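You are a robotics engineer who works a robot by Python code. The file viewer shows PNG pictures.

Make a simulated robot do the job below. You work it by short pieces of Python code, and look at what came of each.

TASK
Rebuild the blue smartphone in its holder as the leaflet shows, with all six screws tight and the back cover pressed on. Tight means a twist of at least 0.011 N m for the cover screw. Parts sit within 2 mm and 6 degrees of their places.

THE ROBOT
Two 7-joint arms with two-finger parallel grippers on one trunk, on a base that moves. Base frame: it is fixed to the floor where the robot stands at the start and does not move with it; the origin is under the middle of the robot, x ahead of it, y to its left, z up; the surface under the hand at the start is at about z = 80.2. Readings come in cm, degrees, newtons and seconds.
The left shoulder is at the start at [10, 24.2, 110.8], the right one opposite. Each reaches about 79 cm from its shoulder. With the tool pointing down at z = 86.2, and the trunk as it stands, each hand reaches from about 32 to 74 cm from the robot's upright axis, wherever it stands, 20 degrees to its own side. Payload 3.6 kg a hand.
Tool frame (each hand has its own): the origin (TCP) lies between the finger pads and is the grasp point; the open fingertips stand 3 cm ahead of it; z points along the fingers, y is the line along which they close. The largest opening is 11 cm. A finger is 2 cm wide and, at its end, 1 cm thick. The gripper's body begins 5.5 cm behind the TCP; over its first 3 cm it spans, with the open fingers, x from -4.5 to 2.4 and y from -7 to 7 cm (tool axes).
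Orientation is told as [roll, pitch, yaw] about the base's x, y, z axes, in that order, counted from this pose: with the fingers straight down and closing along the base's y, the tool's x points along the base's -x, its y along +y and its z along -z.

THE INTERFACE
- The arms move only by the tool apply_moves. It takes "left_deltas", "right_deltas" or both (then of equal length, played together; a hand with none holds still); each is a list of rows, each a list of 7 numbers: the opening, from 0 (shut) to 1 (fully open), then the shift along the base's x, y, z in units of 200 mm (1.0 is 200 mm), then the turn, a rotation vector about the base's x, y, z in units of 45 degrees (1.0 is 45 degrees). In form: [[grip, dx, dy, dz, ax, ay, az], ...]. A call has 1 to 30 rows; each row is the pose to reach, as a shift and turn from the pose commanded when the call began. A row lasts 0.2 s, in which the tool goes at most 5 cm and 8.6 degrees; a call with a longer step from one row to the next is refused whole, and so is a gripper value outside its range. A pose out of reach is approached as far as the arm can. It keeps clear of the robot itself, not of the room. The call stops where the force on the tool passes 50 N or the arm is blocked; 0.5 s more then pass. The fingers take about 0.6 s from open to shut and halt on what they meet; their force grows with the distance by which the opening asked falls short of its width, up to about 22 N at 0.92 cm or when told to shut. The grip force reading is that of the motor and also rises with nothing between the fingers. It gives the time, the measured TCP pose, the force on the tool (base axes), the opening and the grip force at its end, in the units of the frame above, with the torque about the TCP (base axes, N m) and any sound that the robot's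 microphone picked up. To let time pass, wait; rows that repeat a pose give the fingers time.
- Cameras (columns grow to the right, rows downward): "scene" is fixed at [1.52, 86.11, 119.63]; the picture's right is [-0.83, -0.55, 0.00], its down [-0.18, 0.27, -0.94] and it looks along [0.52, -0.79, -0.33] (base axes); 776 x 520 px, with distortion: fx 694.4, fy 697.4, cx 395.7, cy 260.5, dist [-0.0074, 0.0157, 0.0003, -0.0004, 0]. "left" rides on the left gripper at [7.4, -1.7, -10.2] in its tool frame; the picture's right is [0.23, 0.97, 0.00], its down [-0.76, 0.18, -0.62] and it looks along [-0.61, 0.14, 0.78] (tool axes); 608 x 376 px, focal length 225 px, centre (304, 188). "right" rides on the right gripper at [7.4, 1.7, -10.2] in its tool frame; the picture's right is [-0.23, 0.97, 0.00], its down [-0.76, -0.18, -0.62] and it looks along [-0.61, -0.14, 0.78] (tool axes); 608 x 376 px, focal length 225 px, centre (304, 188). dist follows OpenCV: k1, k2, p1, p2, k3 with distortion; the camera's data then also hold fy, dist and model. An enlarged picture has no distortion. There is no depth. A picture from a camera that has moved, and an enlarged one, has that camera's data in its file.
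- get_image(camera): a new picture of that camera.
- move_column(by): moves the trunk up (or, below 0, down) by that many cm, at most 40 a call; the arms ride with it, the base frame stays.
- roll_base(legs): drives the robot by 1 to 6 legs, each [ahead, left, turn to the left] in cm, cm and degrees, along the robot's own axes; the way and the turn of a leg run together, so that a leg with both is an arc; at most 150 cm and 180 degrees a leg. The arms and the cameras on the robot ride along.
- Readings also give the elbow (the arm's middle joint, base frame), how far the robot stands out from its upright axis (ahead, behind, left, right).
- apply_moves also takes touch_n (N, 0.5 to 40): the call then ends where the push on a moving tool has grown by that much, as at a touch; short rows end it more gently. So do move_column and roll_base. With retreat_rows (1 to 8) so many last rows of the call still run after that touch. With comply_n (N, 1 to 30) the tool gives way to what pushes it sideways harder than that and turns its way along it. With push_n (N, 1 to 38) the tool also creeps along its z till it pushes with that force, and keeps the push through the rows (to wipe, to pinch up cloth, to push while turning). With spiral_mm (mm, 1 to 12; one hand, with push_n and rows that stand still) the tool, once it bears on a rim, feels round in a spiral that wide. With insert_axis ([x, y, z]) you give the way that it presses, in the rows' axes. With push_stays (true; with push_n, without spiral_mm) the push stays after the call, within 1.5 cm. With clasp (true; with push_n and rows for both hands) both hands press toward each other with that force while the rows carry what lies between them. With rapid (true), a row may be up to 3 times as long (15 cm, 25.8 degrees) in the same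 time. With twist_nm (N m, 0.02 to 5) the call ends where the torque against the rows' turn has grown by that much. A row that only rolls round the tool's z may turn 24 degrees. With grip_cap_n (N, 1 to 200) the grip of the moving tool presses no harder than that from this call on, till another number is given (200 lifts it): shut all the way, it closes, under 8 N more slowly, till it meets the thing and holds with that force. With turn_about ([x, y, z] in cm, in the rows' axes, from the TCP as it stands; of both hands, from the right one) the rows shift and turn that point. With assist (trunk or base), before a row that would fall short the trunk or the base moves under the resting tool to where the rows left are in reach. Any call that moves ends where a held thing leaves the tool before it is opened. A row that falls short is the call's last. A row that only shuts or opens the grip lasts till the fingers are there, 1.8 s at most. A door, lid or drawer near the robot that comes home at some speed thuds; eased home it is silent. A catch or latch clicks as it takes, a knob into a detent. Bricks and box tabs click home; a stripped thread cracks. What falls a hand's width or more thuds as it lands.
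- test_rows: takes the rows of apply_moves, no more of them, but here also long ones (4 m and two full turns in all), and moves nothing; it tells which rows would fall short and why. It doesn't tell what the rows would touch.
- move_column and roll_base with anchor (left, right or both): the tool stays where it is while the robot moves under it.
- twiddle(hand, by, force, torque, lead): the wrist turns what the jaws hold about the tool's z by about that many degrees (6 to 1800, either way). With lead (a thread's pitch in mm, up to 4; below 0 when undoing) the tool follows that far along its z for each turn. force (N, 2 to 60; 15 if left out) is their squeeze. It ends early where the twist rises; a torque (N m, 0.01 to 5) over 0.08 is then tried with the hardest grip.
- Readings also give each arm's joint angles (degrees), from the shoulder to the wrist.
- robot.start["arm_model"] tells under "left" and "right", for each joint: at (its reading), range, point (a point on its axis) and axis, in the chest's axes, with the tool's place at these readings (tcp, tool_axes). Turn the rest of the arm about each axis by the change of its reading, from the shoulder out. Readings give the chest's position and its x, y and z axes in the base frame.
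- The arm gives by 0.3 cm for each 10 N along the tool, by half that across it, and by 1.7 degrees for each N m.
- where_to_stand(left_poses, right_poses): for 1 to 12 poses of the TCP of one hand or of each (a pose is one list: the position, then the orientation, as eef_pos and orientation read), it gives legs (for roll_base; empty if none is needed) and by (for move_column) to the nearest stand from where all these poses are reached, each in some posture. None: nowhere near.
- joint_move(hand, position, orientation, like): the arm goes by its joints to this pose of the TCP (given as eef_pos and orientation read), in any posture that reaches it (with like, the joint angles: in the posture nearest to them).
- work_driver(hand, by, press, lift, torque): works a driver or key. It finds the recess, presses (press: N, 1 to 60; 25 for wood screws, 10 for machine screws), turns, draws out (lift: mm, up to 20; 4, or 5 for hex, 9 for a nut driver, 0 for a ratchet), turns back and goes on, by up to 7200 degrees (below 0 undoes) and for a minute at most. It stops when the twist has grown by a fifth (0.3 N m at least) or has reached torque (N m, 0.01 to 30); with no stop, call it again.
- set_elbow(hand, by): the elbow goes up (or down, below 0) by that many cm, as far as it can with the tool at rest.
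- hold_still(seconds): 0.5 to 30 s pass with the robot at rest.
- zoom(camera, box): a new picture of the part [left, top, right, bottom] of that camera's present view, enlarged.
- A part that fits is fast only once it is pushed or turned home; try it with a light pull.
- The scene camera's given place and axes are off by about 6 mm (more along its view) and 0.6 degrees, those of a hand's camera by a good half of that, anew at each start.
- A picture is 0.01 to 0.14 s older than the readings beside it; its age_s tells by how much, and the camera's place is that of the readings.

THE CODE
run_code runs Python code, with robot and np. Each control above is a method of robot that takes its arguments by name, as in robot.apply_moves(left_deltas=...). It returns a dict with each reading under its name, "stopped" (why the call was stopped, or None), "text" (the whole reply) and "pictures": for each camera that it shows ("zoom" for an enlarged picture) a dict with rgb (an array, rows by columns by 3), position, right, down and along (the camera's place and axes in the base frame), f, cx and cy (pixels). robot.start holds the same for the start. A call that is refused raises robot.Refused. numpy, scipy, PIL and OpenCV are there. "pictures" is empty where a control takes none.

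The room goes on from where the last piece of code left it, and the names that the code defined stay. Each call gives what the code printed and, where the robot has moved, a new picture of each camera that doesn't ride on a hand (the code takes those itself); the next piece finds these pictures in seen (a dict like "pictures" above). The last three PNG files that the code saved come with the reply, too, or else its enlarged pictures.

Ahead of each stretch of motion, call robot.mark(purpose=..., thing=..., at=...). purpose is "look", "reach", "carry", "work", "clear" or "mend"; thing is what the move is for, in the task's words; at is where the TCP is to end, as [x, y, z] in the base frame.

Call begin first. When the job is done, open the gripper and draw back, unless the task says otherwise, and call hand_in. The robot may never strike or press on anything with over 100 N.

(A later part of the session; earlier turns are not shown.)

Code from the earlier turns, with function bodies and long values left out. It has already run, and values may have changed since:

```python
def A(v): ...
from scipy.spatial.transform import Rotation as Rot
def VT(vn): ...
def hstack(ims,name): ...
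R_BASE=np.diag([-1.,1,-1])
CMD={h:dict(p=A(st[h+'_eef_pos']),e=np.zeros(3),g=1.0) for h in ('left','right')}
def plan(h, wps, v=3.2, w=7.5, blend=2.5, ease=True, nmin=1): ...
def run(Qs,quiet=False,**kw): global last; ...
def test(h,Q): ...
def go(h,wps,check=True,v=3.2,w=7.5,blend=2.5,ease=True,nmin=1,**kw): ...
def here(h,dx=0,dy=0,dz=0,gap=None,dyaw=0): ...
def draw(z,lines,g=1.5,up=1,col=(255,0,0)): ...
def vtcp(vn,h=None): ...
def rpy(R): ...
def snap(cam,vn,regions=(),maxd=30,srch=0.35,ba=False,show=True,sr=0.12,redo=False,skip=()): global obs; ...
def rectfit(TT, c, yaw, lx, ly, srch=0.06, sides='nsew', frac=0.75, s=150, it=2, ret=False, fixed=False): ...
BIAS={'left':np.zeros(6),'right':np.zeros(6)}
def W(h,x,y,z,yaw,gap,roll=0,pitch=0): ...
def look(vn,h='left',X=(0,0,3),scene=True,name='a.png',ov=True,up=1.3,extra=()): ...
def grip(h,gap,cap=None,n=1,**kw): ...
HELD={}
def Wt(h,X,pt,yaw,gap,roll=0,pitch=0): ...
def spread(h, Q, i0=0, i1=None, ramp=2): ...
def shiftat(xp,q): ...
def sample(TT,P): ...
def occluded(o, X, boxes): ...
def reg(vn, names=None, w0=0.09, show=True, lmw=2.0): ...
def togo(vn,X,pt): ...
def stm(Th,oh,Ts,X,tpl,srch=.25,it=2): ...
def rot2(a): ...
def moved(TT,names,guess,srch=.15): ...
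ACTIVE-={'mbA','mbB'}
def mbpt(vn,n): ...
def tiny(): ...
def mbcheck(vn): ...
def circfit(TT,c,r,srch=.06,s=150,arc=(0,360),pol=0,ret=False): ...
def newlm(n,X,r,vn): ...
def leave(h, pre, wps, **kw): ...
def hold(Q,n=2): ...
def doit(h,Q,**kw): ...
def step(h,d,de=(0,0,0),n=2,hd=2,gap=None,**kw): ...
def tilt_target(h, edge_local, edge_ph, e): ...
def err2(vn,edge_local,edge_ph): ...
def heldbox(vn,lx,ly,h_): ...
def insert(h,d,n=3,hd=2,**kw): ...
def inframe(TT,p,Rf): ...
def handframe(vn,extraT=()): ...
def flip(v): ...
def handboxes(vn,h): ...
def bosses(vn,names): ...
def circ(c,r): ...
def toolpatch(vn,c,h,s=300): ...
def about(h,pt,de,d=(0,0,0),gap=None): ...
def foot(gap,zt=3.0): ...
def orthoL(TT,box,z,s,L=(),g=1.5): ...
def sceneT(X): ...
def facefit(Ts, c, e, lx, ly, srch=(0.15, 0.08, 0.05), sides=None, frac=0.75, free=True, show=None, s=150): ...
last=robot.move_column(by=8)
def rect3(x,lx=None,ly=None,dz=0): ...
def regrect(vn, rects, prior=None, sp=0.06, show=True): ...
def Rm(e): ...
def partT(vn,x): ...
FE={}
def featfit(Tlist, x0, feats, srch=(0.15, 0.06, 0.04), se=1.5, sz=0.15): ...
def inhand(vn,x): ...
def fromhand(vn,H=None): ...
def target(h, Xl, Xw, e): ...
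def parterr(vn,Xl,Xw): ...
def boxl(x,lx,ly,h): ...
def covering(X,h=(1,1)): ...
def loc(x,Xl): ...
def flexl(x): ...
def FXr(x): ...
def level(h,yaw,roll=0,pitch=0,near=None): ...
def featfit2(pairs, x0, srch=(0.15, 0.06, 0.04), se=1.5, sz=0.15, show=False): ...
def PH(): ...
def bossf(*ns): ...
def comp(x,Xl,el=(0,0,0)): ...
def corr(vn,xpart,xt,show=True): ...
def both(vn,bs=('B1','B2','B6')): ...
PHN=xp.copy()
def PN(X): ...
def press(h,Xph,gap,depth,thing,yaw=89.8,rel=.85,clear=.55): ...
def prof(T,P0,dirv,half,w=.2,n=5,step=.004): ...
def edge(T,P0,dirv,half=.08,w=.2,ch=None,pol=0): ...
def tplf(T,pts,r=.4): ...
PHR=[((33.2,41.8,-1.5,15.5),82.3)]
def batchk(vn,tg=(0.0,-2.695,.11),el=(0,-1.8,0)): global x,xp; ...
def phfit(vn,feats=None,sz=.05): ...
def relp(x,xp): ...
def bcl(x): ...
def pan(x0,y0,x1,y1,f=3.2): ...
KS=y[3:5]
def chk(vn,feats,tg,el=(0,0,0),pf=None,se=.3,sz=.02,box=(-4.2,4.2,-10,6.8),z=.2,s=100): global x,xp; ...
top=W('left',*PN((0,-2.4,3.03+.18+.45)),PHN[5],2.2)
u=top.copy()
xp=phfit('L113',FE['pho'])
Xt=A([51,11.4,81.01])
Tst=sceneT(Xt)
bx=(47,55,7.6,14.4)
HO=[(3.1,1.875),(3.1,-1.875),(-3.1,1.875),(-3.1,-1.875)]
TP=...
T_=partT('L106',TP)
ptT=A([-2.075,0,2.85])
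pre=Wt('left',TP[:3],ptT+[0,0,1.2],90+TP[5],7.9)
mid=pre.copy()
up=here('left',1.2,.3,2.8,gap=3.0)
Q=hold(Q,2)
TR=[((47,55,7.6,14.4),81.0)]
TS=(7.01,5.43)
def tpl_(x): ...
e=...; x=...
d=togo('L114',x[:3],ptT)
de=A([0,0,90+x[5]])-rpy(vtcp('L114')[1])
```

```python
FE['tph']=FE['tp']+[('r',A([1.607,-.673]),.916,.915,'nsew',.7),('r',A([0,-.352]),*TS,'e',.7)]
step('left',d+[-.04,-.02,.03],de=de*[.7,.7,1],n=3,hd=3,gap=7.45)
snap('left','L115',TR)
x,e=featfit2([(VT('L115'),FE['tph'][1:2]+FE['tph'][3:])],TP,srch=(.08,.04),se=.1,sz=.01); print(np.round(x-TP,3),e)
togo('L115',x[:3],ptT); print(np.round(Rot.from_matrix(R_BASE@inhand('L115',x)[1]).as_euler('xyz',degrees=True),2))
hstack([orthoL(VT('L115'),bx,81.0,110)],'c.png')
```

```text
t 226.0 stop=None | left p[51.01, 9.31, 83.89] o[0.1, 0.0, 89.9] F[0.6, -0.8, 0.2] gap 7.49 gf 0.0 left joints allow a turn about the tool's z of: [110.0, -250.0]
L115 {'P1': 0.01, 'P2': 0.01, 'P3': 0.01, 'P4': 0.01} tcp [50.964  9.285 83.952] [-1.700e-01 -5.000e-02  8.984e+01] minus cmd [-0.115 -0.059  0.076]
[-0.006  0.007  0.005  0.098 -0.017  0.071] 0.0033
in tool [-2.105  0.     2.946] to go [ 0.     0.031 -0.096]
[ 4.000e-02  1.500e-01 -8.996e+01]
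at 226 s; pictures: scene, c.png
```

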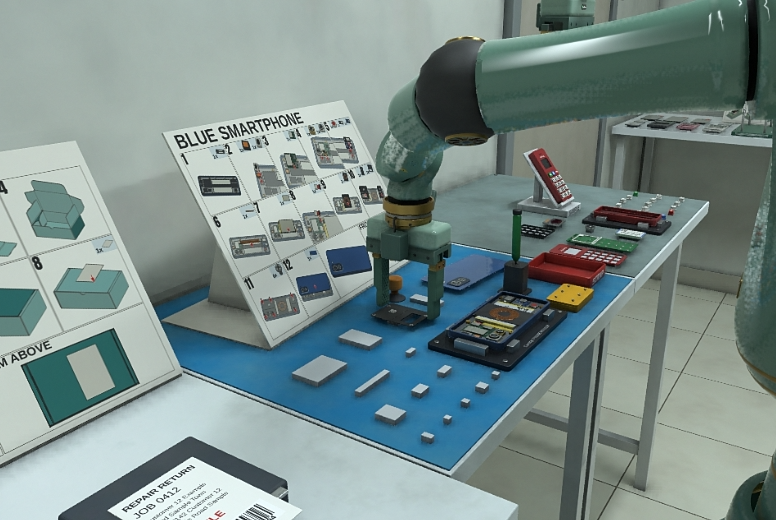

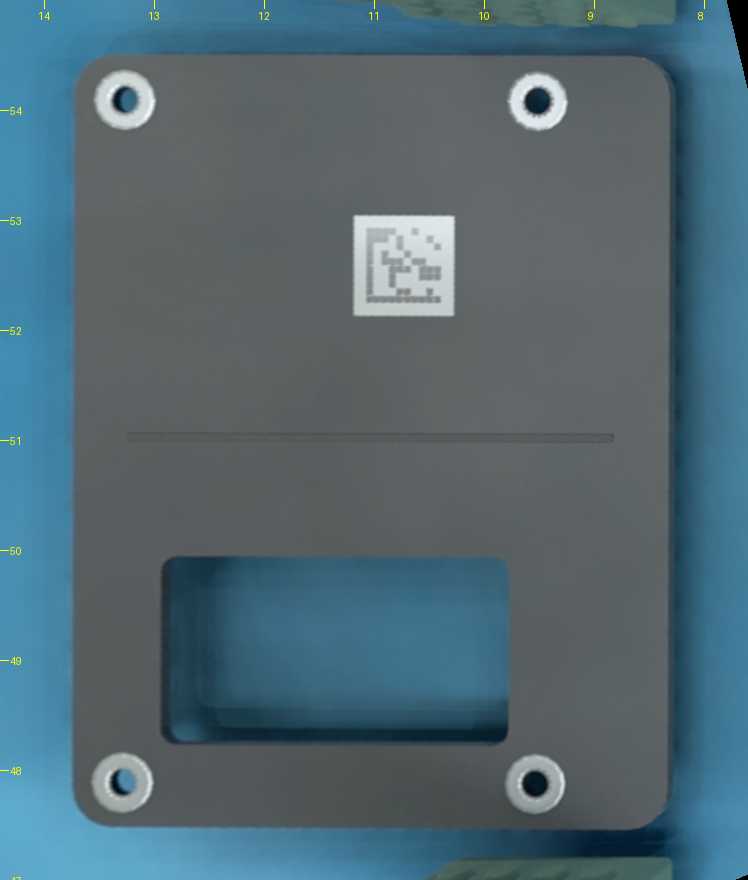

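```python
step('left',(0,0.0,-0.08),n=1,hd=2)
grip('left',0,cap=6)
for n in ('P1','P2','P3','P4'): ACTIVE.discard(n)
snap('left','L116',TR)
x,e=featfit2([(VT('L116'),FE['tph'][:5])],TP,srch=(.12,.04),se=.3,sz=.1); print(np.round(x-TP,3),e)
pt,Rh=inhand('L116',x); print(np.round(pt,3),np.round(Rot.from_matrix(R_BASE@Rh).as_euler('xyz',degrees=True),2))
look('L116',X=(0,2,3),extra=tpl_(x))
```

```text
t 226.7 stop=None | left p[51.07, 9.4, 83.83] o[0.1, 0.0, 89.9] F[-0.6, -0.1, -0.5] gap 7.49 gf 0.0 left joints allow a turn about the tool's z of: [110.0, -250.0]
t 227.5 stop=None | left p[51.13, 9.47, 83.74] o[0.2, 0.0, 90.0] F[-0.3, 0.4, 1.5] gap 7.01 gf 6.8 left joints allow a turn about the tool's z of: [110.0, -250.0]
L116 no landmarks
[ 0.067 -0.141  0.096 -0.241  2.156  0.134] 0.0036
[-1.922 -0.006  2.645] [ -0.24   2.23 -89.94]
at 228 s; pictures: scene, a.png
```

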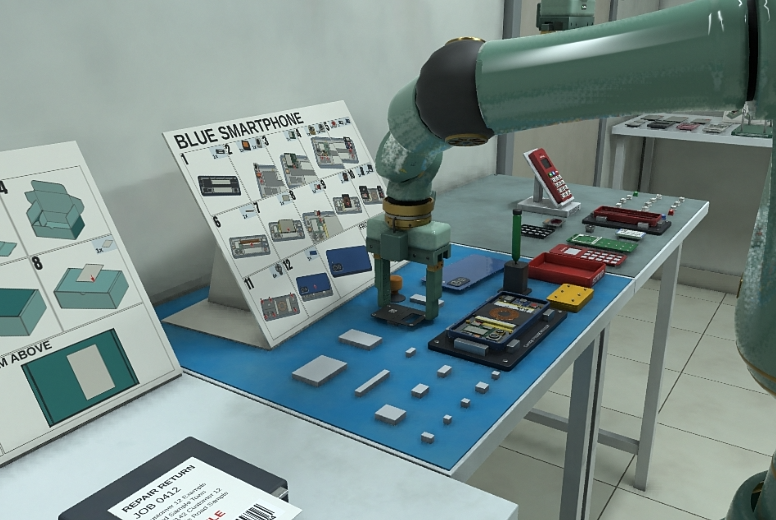

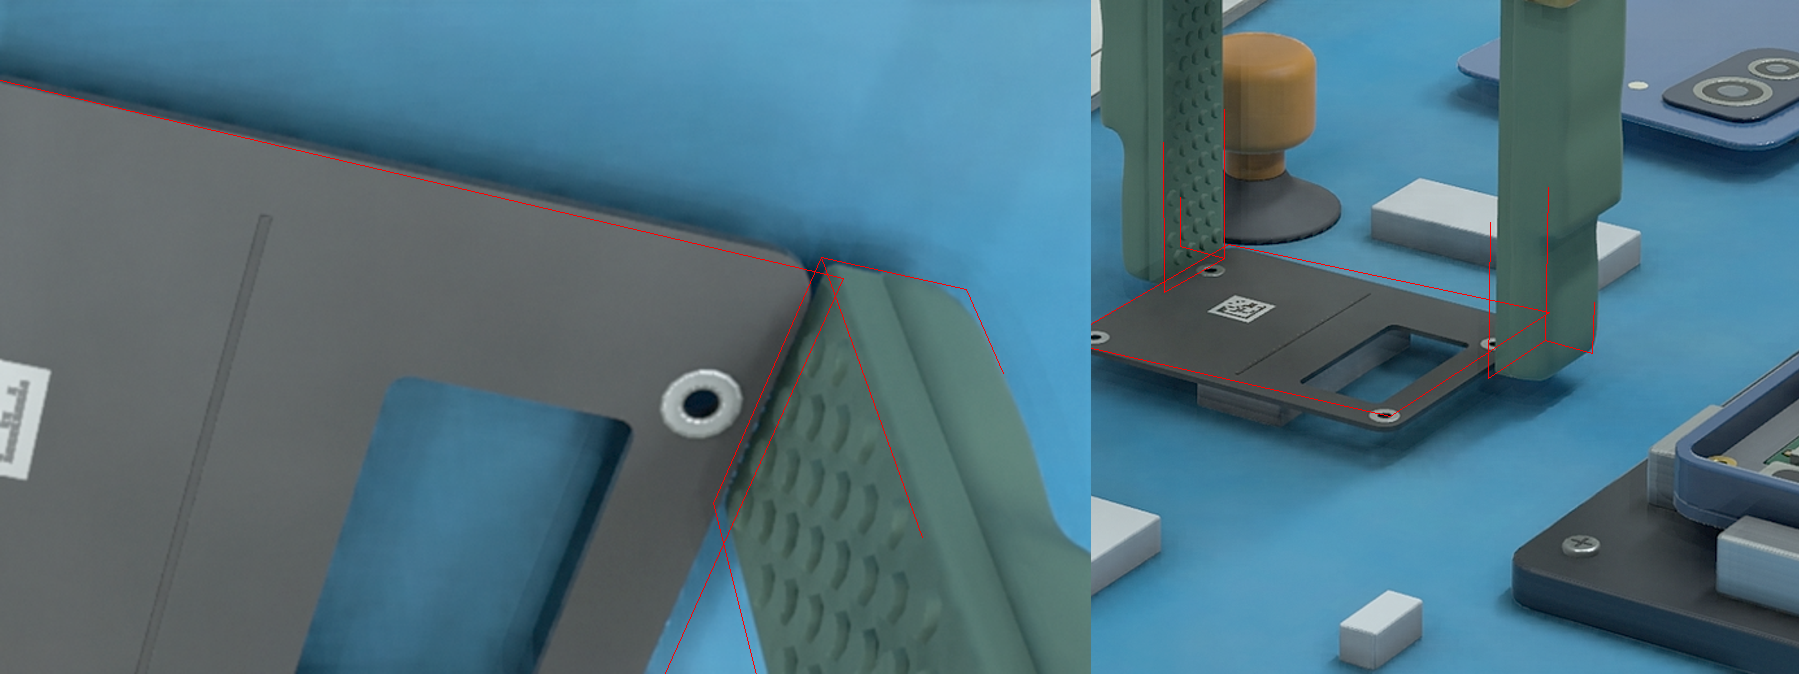

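```python
pt0,Rh0=inhand('L115',TP); HELD['left']=dict(pt=pt0+[.03,0,-.1],R=Rh0,dyaw=0,box=(A([-2.4,-3.55,-.05]),A([3.1,3.55,.15])))
x,e=featfit2([(VT('L116'),FE['tph'][:5])],fromhand('L116'),srch=(.12,.05,.04),se=.5,sz=.2,show=True)
pt,Rh=inhand('L116',x); print(np.round(pt,3),np.round(Rot.from_matrix(R_BASE@Rh).as_euler('xyz',degrees=True),2),e)
look('L116',X=(0,2,3),extra=tpl_(x),scene=False)
```

```text
res [ 0.003 -0.009 -0.002 -0.017 -0.001 -0.     0.001 -0.006 -0.001 -0.001
  0.004  0.004  0.     0.     0.007  0.007]
[-2.035 -0.009  2.881] [-1.700e-01 -3.000e-02 -9.007e+01] 0.0025
at 228 s; pictures: a.png
```

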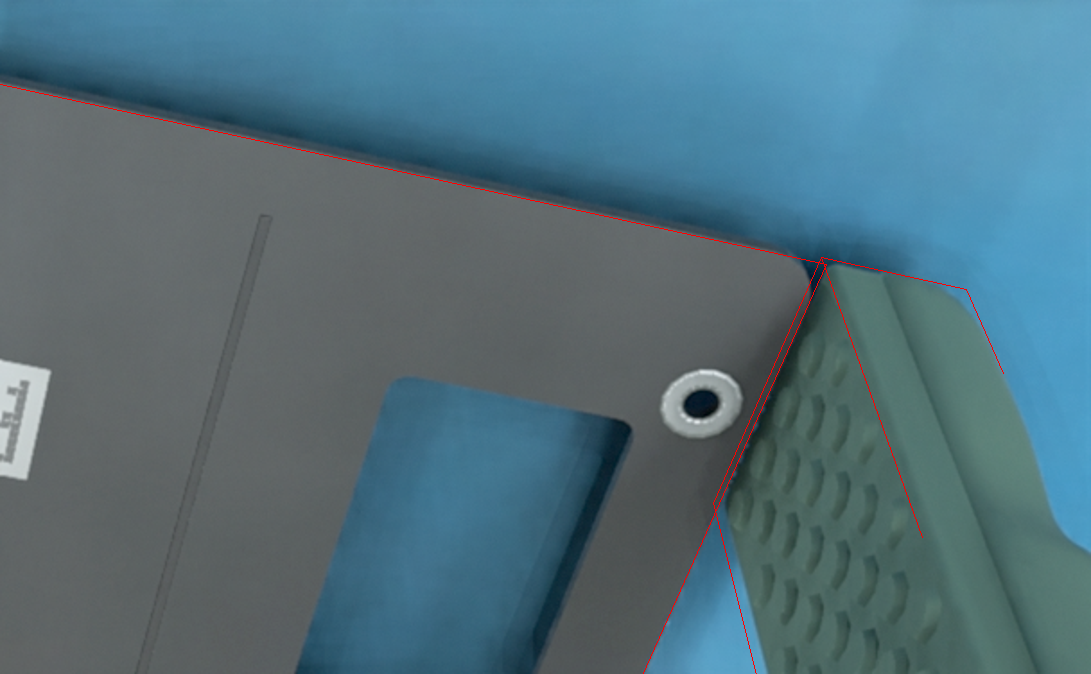

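```python
HELD['left'].update(pt=pt,R=Rh)
eP=level('left',PHN[5],-5,0); print(eP); BIAS['left']=A([0.1,-0.06,-0.07,0.15,0,0.1])
TT_=(0,3.92,.37)
hov=target('left',(0,0,0),PN(TT_)+[0,0,.6],eP)
up=here('left',-1,0,4.0); m2=hov.copy(); m2[:3]+=[1.0,0,1.5]; up[2]=m2[2]
Q=leave('left',[(0,0,.2),(0,0,.8)],[up,m2,hov],v=2.6,blend=2); Q=spread('left',Q,2,len(Q)-2); Q=hold(Q,3)
print(np.round(Q[:,:5],1))
robot.mark(purpose='carry',thing='top plate',at=(hov[:3]-[0,0,.6]).tolist())
doit('left',Q)
PHR2=[((33.2,41.8,-1.5,16),82.5)]
snap('left','L117',PHR2,skip=('mbA','mbB'))
x,e=featfit2([(VT('L117'),FE['tph'][:5])],fromhand('L117'),srch=(.12,.05,.04),se=1,sz=.2); print(np.round(x-fromhand('L117'),3),e)
hstack([orthoL(partT('L117',PHN),(-4.6,4.6,-8,7.5),.3,110)],'c.png')
Tsc=sceneT(PN((0,1,0))); hstack([draw(Tsc[0],tpl_(x),up=2.)],'b.png')
```

```text
[3.28705270e-02 4.82594166e+00 8.98729840e+01]
[[51.1  9.3 84.   0.  -0.2]
 [51.1  9.3 84.6  0.  -0.2]
 [50.8  9.3 85.5  0.   0.2]
 [50.1  9.4 87.2  0.1  1.1]
 [47.9  9.6 87.8  0.1  1.9]
 [45.6  9.9 87.8  0.1  2.7]
 [43.3 10.1 87.8  0.1  3.6]
 [41.  10.4 87.8  0.2  4.4]
 [39.  10.6 87.7  0.2  4.8]
 [38.  10.7 86.9  0.2  4.8]
 [37.6 10.7 86.3  0.2  4.8]
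 [37.6 10.7 86.3  0.2  4.8]
 [37.6 10.7 86.3  0.2  4.8]
 [37.6 10.7 86.3  0.2  4.8]]
t 230.4 stop=None | left p[37.64, 10.76, 86.28] o[0.1, 5.0, 90.0] F[-0.4, 0.2, 0.4] gap 7.01 gf 6.9 left joints allow a turn about the tool's z of: [150.0, -230.0]
L117 no landmarks
[ 0.001  0.002 -0.     0.012 -0.027 -0.017] 0.0022
at 230 s; pictures: scene, c.png, b.png
```

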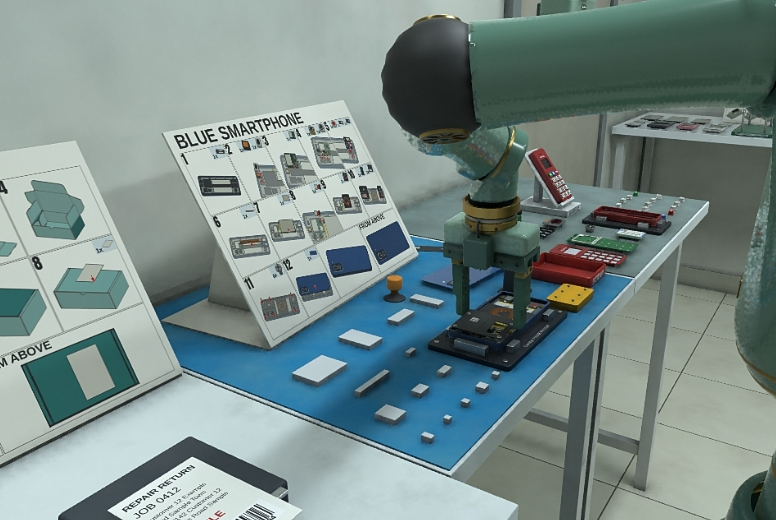

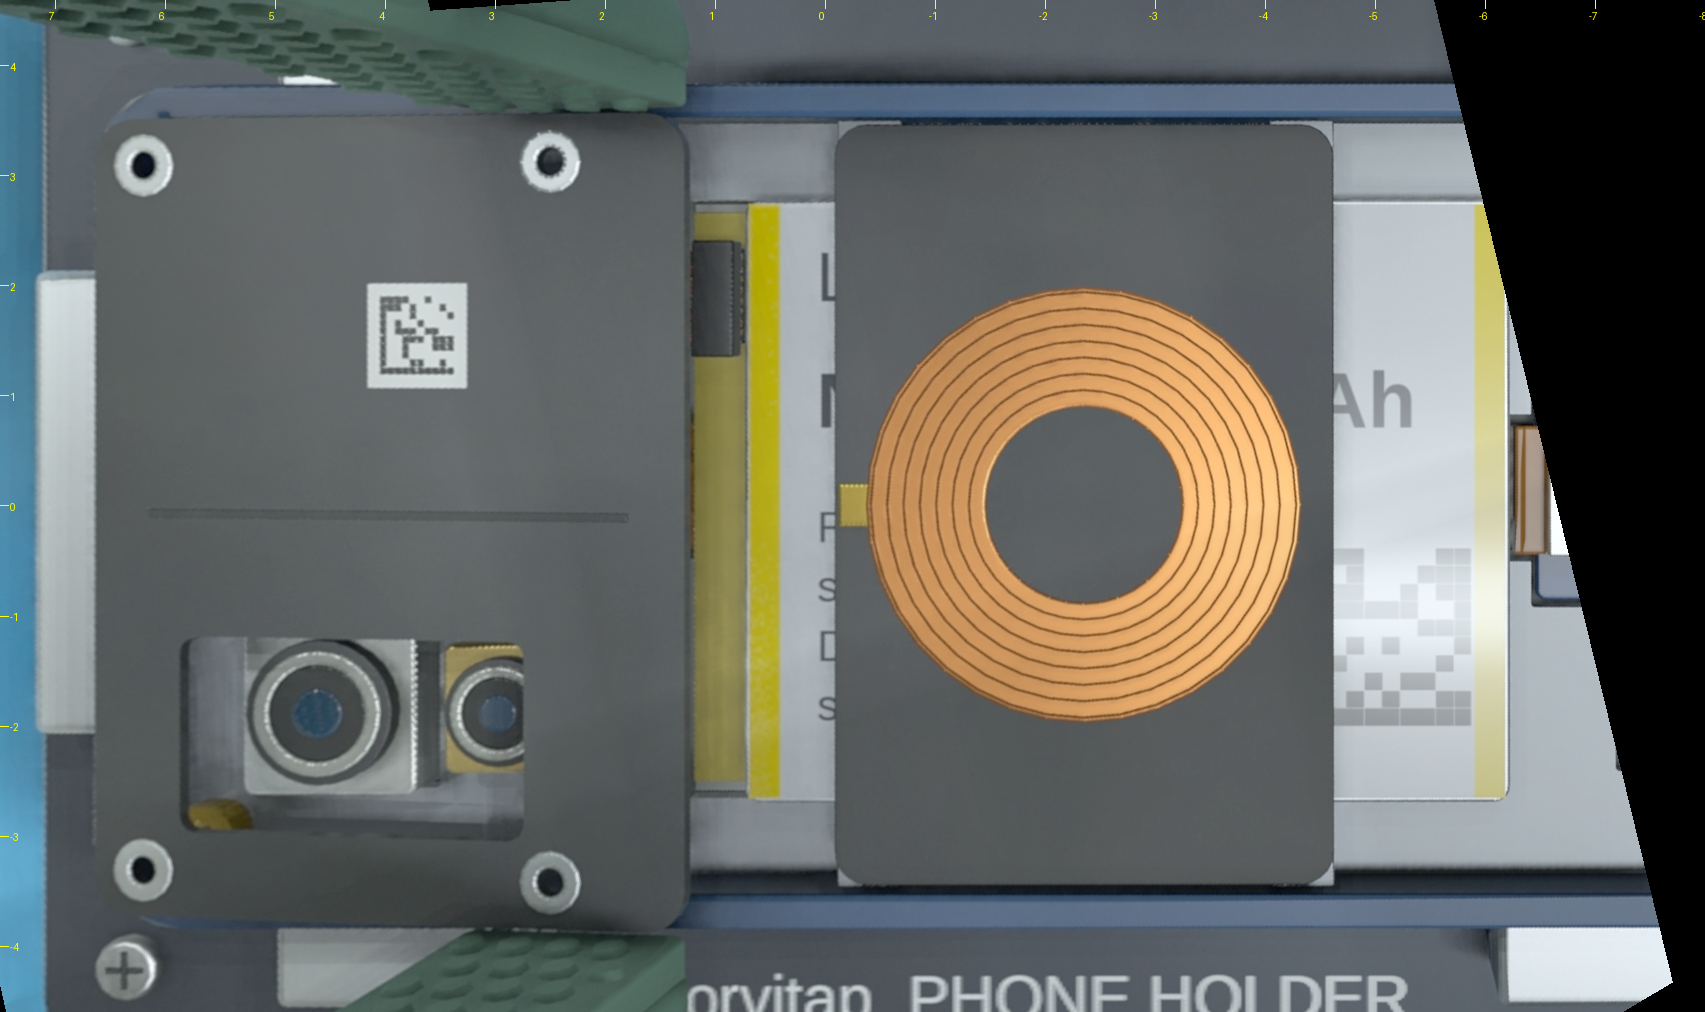

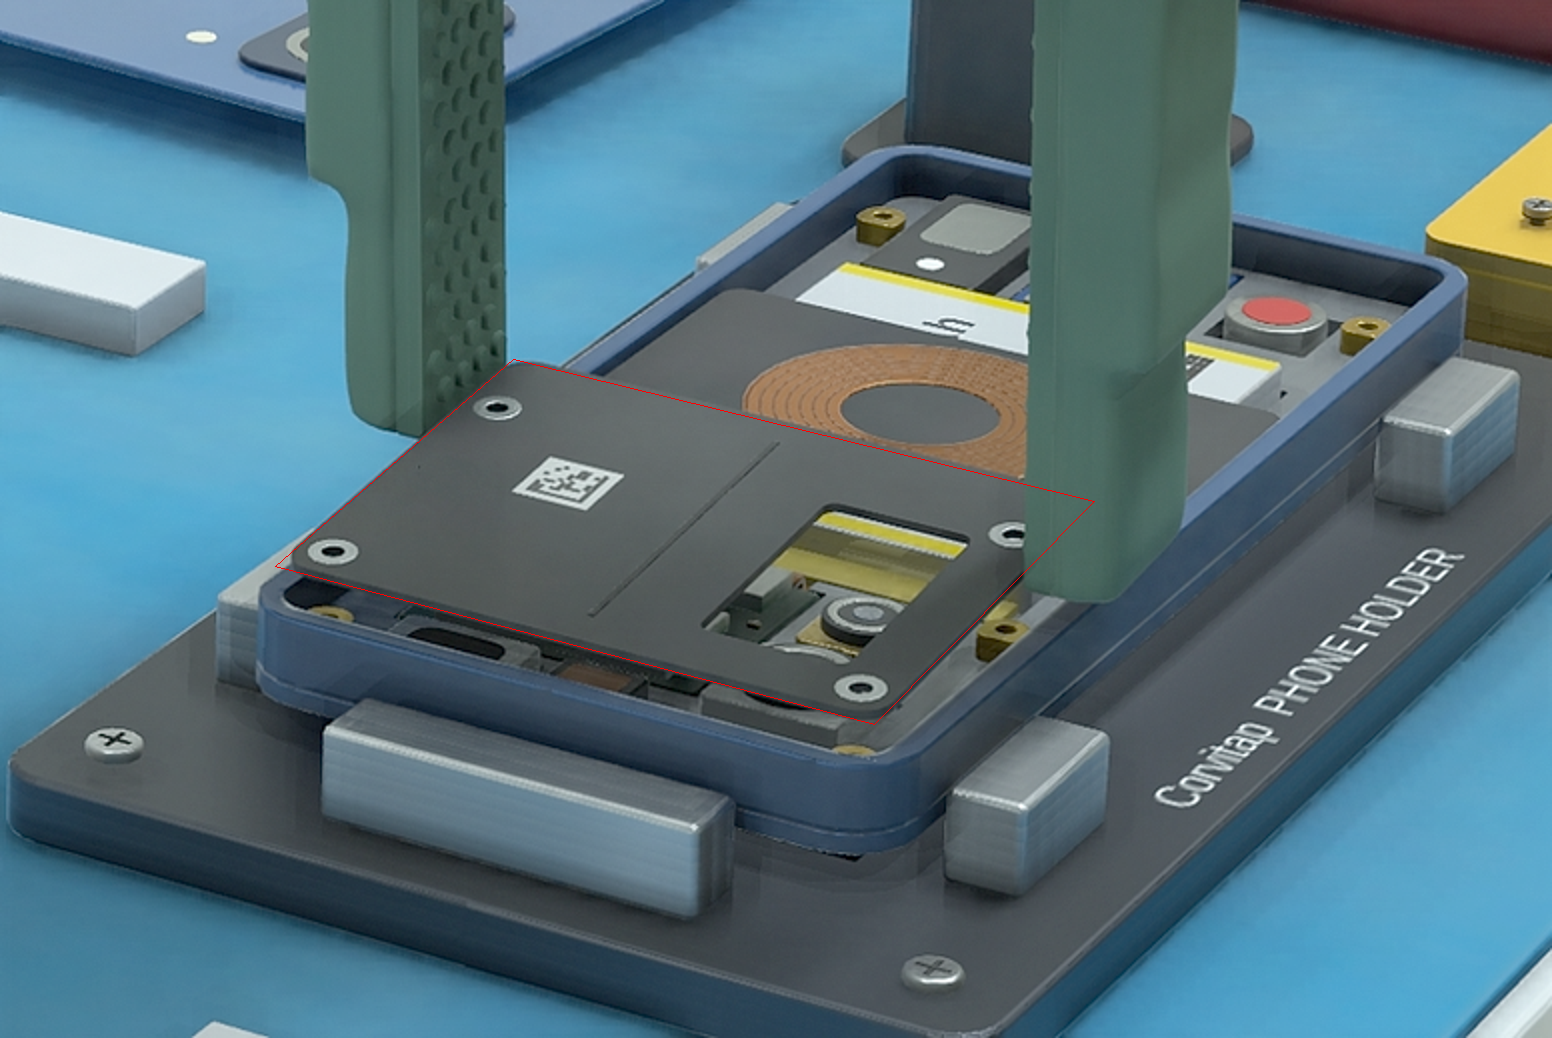

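```python
import inspect
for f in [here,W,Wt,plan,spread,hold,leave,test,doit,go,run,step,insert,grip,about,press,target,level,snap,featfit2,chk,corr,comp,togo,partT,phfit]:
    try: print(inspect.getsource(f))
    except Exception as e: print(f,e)
tiny()
```

```text
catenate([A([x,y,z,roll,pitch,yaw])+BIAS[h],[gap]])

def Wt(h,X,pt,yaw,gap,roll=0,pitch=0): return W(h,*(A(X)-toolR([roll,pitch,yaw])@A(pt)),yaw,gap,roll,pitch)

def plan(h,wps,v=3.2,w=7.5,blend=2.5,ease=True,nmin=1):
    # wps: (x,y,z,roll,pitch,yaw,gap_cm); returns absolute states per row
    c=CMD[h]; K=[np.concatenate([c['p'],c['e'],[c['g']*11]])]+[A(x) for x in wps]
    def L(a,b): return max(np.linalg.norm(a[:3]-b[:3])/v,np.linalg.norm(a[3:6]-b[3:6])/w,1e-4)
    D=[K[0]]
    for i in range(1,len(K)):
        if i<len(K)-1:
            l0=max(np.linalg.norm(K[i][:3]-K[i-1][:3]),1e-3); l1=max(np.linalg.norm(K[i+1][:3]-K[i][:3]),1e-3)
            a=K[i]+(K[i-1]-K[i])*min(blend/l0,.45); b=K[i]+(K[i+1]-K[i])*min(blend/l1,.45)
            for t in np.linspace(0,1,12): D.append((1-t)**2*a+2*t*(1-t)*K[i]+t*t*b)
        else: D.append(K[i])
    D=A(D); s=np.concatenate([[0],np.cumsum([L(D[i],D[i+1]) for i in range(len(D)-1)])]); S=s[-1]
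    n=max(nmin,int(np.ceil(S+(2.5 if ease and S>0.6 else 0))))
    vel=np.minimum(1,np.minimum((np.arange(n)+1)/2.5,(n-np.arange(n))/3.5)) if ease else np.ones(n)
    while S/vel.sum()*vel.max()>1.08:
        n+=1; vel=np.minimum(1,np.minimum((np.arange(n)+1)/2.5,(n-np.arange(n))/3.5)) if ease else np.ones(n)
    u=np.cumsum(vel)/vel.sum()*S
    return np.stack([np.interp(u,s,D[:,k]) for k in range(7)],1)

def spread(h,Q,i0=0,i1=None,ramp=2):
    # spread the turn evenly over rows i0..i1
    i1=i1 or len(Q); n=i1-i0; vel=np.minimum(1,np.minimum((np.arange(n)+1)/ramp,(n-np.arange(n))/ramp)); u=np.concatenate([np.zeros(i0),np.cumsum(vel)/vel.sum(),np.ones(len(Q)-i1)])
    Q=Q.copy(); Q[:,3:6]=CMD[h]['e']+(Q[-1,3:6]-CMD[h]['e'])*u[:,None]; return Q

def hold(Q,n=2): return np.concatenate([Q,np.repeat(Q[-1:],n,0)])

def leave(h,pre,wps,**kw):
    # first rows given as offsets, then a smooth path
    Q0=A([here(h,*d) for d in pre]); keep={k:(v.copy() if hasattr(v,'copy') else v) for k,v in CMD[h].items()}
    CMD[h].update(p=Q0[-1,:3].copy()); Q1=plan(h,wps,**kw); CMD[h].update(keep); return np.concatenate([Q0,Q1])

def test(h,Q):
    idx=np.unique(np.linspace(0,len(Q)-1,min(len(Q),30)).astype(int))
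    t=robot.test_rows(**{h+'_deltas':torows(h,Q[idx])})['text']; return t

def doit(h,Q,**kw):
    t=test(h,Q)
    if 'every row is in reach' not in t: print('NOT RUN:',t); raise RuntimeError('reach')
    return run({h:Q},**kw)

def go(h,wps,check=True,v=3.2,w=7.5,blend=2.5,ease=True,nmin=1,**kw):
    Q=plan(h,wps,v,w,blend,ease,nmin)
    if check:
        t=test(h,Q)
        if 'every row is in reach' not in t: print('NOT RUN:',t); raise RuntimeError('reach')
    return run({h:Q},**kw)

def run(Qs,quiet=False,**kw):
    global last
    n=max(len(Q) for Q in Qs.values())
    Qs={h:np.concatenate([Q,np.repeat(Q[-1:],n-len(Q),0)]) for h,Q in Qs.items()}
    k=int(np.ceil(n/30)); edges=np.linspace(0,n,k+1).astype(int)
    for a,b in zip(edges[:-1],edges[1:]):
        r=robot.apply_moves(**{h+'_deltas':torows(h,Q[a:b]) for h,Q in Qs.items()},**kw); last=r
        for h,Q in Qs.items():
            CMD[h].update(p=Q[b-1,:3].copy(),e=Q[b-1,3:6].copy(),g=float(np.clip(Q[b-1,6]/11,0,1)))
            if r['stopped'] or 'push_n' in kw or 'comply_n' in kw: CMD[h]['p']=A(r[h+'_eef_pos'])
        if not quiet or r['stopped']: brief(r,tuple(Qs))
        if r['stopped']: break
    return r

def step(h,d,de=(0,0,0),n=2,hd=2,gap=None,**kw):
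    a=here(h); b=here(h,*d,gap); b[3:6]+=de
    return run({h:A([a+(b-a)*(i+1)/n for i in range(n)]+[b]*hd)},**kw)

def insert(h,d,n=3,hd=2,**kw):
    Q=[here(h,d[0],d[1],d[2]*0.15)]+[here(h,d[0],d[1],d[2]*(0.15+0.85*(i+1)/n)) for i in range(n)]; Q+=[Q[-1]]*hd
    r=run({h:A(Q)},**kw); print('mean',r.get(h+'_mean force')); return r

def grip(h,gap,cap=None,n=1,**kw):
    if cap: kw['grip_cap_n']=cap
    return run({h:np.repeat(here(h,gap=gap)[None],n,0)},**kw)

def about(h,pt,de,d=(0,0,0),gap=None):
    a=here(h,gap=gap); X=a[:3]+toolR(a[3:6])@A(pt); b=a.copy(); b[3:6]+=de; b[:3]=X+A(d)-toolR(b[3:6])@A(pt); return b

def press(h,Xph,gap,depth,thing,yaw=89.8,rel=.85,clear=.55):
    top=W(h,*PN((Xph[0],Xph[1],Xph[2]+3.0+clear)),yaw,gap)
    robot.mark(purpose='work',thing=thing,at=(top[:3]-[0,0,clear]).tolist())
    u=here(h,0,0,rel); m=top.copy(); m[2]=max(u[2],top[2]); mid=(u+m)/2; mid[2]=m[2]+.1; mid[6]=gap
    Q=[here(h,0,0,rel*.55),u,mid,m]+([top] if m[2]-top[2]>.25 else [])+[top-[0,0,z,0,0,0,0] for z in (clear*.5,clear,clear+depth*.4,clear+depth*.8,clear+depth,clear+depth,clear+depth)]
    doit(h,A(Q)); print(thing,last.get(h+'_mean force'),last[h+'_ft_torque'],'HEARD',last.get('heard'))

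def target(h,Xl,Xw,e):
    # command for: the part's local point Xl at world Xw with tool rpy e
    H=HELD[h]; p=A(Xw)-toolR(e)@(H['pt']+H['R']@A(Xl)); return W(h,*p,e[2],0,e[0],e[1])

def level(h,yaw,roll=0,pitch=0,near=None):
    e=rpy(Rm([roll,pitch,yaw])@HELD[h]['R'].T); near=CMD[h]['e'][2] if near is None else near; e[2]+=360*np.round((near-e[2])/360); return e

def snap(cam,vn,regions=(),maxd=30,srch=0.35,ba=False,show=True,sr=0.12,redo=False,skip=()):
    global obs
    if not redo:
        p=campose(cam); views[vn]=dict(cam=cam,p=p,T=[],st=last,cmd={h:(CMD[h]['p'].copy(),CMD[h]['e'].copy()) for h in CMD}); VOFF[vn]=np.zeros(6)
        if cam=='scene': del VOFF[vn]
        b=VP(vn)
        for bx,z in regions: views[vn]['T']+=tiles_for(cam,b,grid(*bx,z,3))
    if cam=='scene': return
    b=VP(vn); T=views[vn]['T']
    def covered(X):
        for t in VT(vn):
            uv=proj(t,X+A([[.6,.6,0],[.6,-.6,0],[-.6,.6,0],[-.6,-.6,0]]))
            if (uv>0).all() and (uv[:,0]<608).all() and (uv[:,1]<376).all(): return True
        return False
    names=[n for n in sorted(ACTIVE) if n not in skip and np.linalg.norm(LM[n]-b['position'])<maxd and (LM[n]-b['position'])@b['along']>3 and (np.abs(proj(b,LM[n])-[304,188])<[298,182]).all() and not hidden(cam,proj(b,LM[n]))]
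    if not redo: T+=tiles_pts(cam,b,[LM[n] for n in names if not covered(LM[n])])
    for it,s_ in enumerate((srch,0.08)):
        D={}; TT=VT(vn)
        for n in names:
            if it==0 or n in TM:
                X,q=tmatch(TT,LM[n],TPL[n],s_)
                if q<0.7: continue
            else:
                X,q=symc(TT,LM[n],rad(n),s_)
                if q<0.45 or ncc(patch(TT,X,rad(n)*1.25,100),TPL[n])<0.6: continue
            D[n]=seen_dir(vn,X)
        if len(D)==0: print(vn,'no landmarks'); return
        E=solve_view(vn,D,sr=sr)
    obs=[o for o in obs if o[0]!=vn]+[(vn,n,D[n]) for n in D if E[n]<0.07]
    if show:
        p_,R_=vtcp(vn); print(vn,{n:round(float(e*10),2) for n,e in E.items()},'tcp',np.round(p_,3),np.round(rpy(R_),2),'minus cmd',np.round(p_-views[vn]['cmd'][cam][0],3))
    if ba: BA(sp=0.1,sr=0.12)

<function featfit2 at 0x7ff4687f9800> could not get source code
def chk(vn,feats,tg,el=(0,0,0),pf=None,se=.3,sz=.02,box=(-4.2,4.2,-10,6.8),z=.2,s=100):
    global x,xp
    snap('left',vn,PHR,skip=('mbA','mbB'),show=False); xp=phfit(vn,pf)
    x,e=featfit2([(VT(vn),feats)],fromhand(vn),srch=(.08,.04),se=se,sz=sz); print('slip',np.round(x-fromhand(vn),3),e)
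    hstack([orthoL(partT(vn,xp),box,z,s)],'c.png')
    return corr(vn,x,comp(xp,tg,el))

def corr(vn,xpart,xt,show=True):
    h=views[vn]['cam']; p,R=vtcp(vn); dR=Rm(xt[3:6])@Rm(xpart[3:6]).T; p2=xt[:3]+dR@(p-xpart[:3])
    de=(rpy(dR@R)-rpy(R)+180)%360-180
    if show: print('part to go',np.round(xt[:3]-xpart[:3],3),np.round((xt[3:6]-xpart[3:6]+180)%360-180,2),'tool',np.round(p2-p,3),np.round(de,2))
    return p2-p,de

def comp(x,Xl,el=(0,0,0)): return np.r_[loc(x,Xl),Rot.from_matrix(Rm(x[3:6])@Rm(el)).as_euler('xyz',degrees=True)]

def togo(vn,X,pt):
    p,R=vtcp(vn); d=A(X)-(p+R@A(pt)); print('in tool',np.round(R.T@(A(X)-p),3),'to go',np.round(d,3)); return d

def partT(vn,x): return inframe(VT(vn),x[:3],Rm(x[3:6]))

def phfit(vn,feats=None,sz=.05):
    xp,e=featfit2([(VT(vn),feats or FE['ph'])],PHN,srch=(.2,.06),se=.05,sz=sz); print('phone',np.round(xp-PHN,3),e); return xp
at 230 s; pictures: n.png
```

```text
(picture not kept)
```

```python
print(FE.keys()); 
for f in FE['tph']: print([np.round(a,3) if isinstance(a,(list,tuple,np.ndarray)) and np.size(a)<8 else type(a) if isinstance(a,(np.ndarray,dict)) else a for a in f])
print(HELD['left']); print(CMD); print(BIAS); print(PHN); print(PHR2, x, xp)
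hstack([orthoL(partT('L117',PHN),(-4.5,4.5,-10,7.2),.3,70)],'c.png')
```

```text
dict_keys(['spk', 'flex', 'flexh', 'bat', 'ph', 'bc', 'bch', 'pht', 'coil', 'coilh', 'pho', 'coilp', 'tp', 'tph'])
['c', array([3.1  , 1.875, 0.01 ]), 0.27, -1]
['c', array([ 3.1  , -1.875,  0.01 ]), 0.27, -1]
['c', array([-3.1  ,  1.875,  0.01 ]), 0.27, -1]
['c', array([-3.1  , -1.875,  0.01 ]), 0.27, -1]
['r', array([ 1.607, -0.673]), 0.916, 0.915, 'nsew', 0.7]
['r', array([ 0.   , -0.352]), 7.01, 5.43, 'e', 0.7]
{'pt': array([-2.03526339, -0.00898822,  2.88128197]), 'R': array([[ 1.19532592e-03, -9.99994671e-01, -3.03782392e-03],
       [-9.99999174e-01, -1.19675650e-03,  4.69146096e-04],
       [-4.72779132e-04,  3.03726063e-03, -9.99995276e-01]]), 'dyaw': 0, 'box': (array([-2.4 , -3.55, -0.05]), array([3.1 , 3.55, 0.15]))}
{'left': {'p': array([37.62643724, 10.66014293, 86.34829682]), 'e': array([ 0.18287053,  4.82594166, 89.97298403]), 'g': 0.0}, 'right': {'p': array([ 42., -21., 113.]), 'e': array([0., 0., 0.]), 'g': 1.0}}
{'left': array([ 0.1 , -0.06, -0.07,  0.15,  0.  ,  0.1 ]), 'right': array([0., 0., 0., 0., 0., 0.])}
[37.5243386   8.58579347 82.406       0.          0.         -0.19574678]
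[((33.2, 41.8, -1.5, 16), 82.5)] [ 3.74912701e+01  1.25753480e+01  8.33272299e+01 -5.03883738e+00
  8.82235608e-03 -1.47788404e-01] [ 3.75320960e+01  8.59005569e+00  8.24254131e+01  2.46009418e-03
  4.53289031e-03 -2.33125420e-01]
at 230 s; pictures: c.png
```

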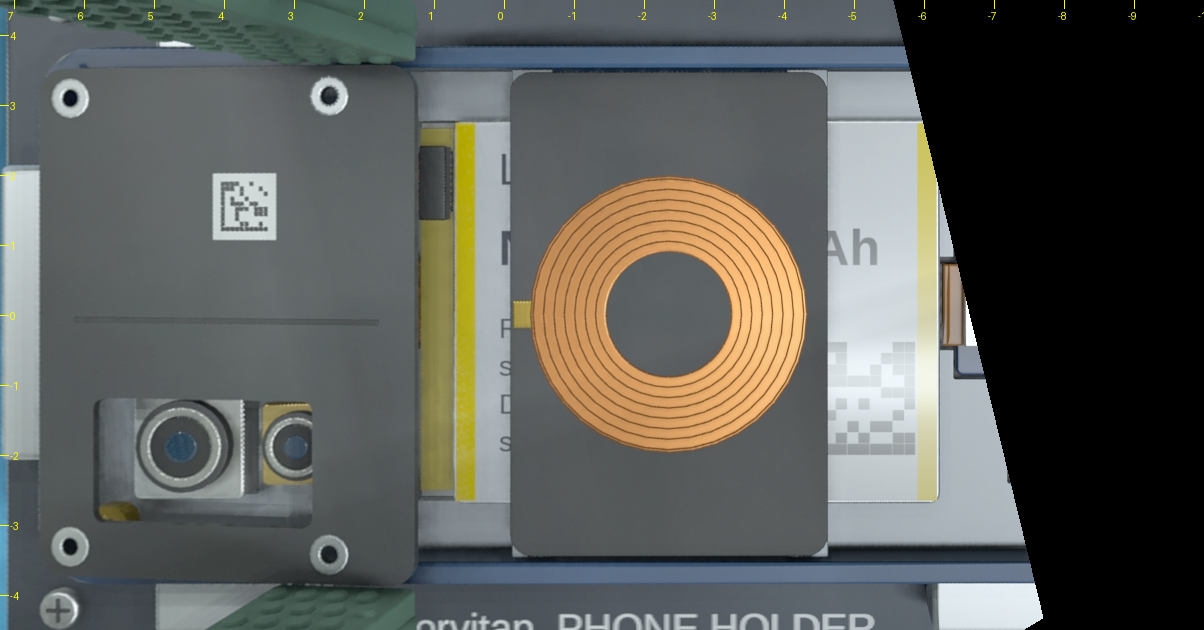

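```python
for k in ('coil','coilp','pht','ph'):
    print(k,[[np.round(a,3).tolist() if isinstance(a,(list,tuple,np.ndarray)) and np.size(a)<8 else '..' if isinstance(a,(np.ndarray,dict,tuple,list)) else a for a in f] for f in FE[k]])
T=partT('L117',PHN)
print(circfit(T,(0,-2.41,.175),.89,pol=1)); print(circfit(T,(0,-2.41,.175),1.996,pol=-1))
print(circfit(T,(-1.9,4.655,.25),.22)); print(circfit(T,(-1.9,3.005,.25),.16))
for y in (-6,-4,-2,0,.8):
    print(y,[round(s*3.85+s*edge(T,(s*3.85,y,.3),(s,0,0),w=.1),3) for s in (1,-1)],[round(s*3.55+s*edge(T,(s*3.55,y,.3),(s,0,0),w=.1),3) for s in (1,-1)])
x,e=featfit2([(VT('L117'),FE['tph'][:5])],fromhand('L117'),srch=(.08,.04),se=.3,sz=.02); print(x,e,fromhand('L117'))
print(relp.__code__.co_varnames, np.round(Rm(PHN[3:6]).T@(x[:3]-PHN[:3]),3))
hstack([orthoL(partT('L117',x),(-4.2,4.2,-4,3.4),.0,130)],'c.png')
```

```text
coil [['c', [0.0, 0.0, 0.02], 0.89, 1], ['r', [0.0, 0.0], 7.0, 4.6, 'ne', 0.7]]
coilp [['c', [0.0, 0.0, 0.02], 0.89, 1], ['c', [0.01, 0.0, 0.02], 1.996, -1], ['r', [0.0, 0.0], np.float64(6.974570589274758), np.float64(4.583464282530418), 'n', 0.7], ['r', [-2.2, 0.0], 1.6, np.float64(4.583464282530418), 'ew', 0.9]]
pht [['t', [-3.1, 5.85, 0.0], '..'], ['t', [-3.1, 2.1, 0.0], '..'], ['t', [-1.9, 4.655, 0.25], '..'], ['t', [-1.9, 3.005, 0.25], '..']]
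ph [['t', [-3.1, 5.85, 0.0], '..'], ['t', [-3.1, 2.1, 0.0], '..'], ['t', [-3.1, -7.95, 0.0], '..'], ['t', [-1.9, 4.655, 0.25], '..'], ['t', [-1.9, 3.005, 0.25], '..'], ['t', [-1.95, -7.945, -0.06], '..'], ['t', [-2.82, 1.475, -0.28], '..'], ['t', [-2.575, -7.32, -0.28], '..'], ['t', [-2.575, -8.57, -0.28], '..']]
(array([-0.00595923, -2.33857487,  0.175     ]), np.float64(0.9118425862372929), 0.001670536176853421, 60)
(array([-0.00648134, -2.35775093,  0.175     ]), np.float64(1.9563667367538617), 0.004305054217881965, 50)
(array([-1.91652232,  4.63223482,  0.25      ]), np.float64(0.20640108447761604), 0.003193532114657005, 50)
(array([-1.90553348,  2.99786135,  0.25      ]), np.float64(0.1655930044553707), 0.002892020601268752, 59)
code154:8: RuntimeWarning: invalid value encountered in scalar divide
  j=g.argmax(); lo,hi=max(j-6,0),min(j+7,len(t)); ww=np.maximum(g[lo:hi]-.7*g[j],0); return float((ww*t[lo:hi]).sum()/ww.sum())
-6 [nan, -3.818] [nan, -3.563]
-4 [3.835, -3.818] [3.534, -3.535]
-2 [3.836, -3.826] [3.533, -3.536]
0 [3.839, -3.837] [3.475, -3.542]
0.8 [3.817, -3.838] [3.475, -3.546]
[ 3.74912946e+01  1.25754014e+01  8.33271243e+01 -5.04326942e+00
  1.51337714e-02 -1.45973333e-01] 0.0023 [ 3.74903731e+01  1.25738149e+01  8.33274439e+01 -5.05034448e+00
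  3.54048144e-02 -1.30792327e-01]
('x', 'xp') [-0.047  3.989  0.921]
at 230 s; pictures: c.png
```

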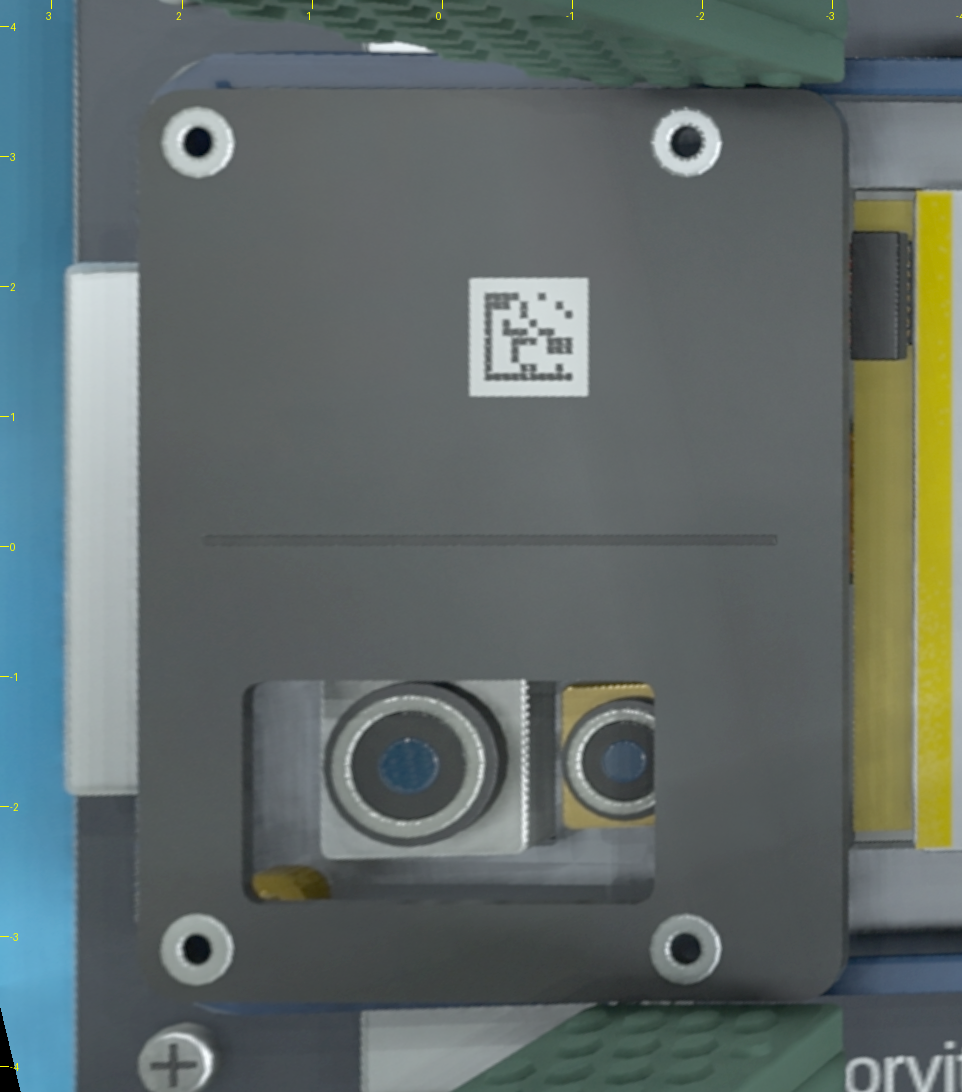

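```python
robot.mark(purpose='carry',thing='top plate',at=(CMD['left']['p']+[.04,-.07,-.55]).tolist())
insert('left',(0.04,-0.08,-0.52),n=4,hd=3)
snap('left','L118',PHR2,skip=('mbA','mbB'),show=False)
def pchk(vn):
    global x
    T=partT(vn,PHN)
    for c,r,p in (((0,-2.35,.175),.91,1),((-1.9,4.655,.25),.21,0),((-1.9,3.005,.25),.165,0)): print(np.round(circfit(T,c,r,pol=p)[0],3),end=' ')
    for y in (-4,-2,0): print(y,[round(s*3.85+s*edge(T,(s*3.85,y,.3),(s,0,0),w=.1),3) for s in (1,-1)],end=' ')
    x,e=featfit2([(VT(vn),FE['tph'][:5])],fromhand(vn),srch=(.08,.04),se=.3,sz=.02); print('\nslip',np.round(x-fromhand(vn),3),e)
    print('plate in phone',np.round(Rm(PHN[3:6]).T@(x[:3]-PHN[:3]),3),np.round(x[3:6]-PHN[3:6],2))
pchk('L118')
hstack([orthoL(partT('L118',PHN),(-4.4,4.4,-1,7.4),.3,120)],'c.png')
```

```text
t 232.1 stop=None | left p[37.78, 10.47, 85.87] o[0.1, 5.0, 90.0] F[-0.1, -0.6, 0.1] gap 7.01 gf 6.6 left joints allow a turn about the tool's z of: [150.0, -230.0]
mean [0.27, 0.18, 0.06]
L118 no landmarks
[ 0.019 -2.4    0.175] [-1.91   4.629  0.25 ] [-1.894  2.975  0.25 ] -4 [3.883, -3.814] -2 [3.886, -3.826] 0 [3.887, -3.836] 
slip [ 0.001  0.002 -0.     0.026 -0.018 -0.019] 0.0023
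plate in phone [0.061 3.674 0.57 ] [-4.95 -0.03  0.02]
at 232 s; pictures: scene, c.png
```

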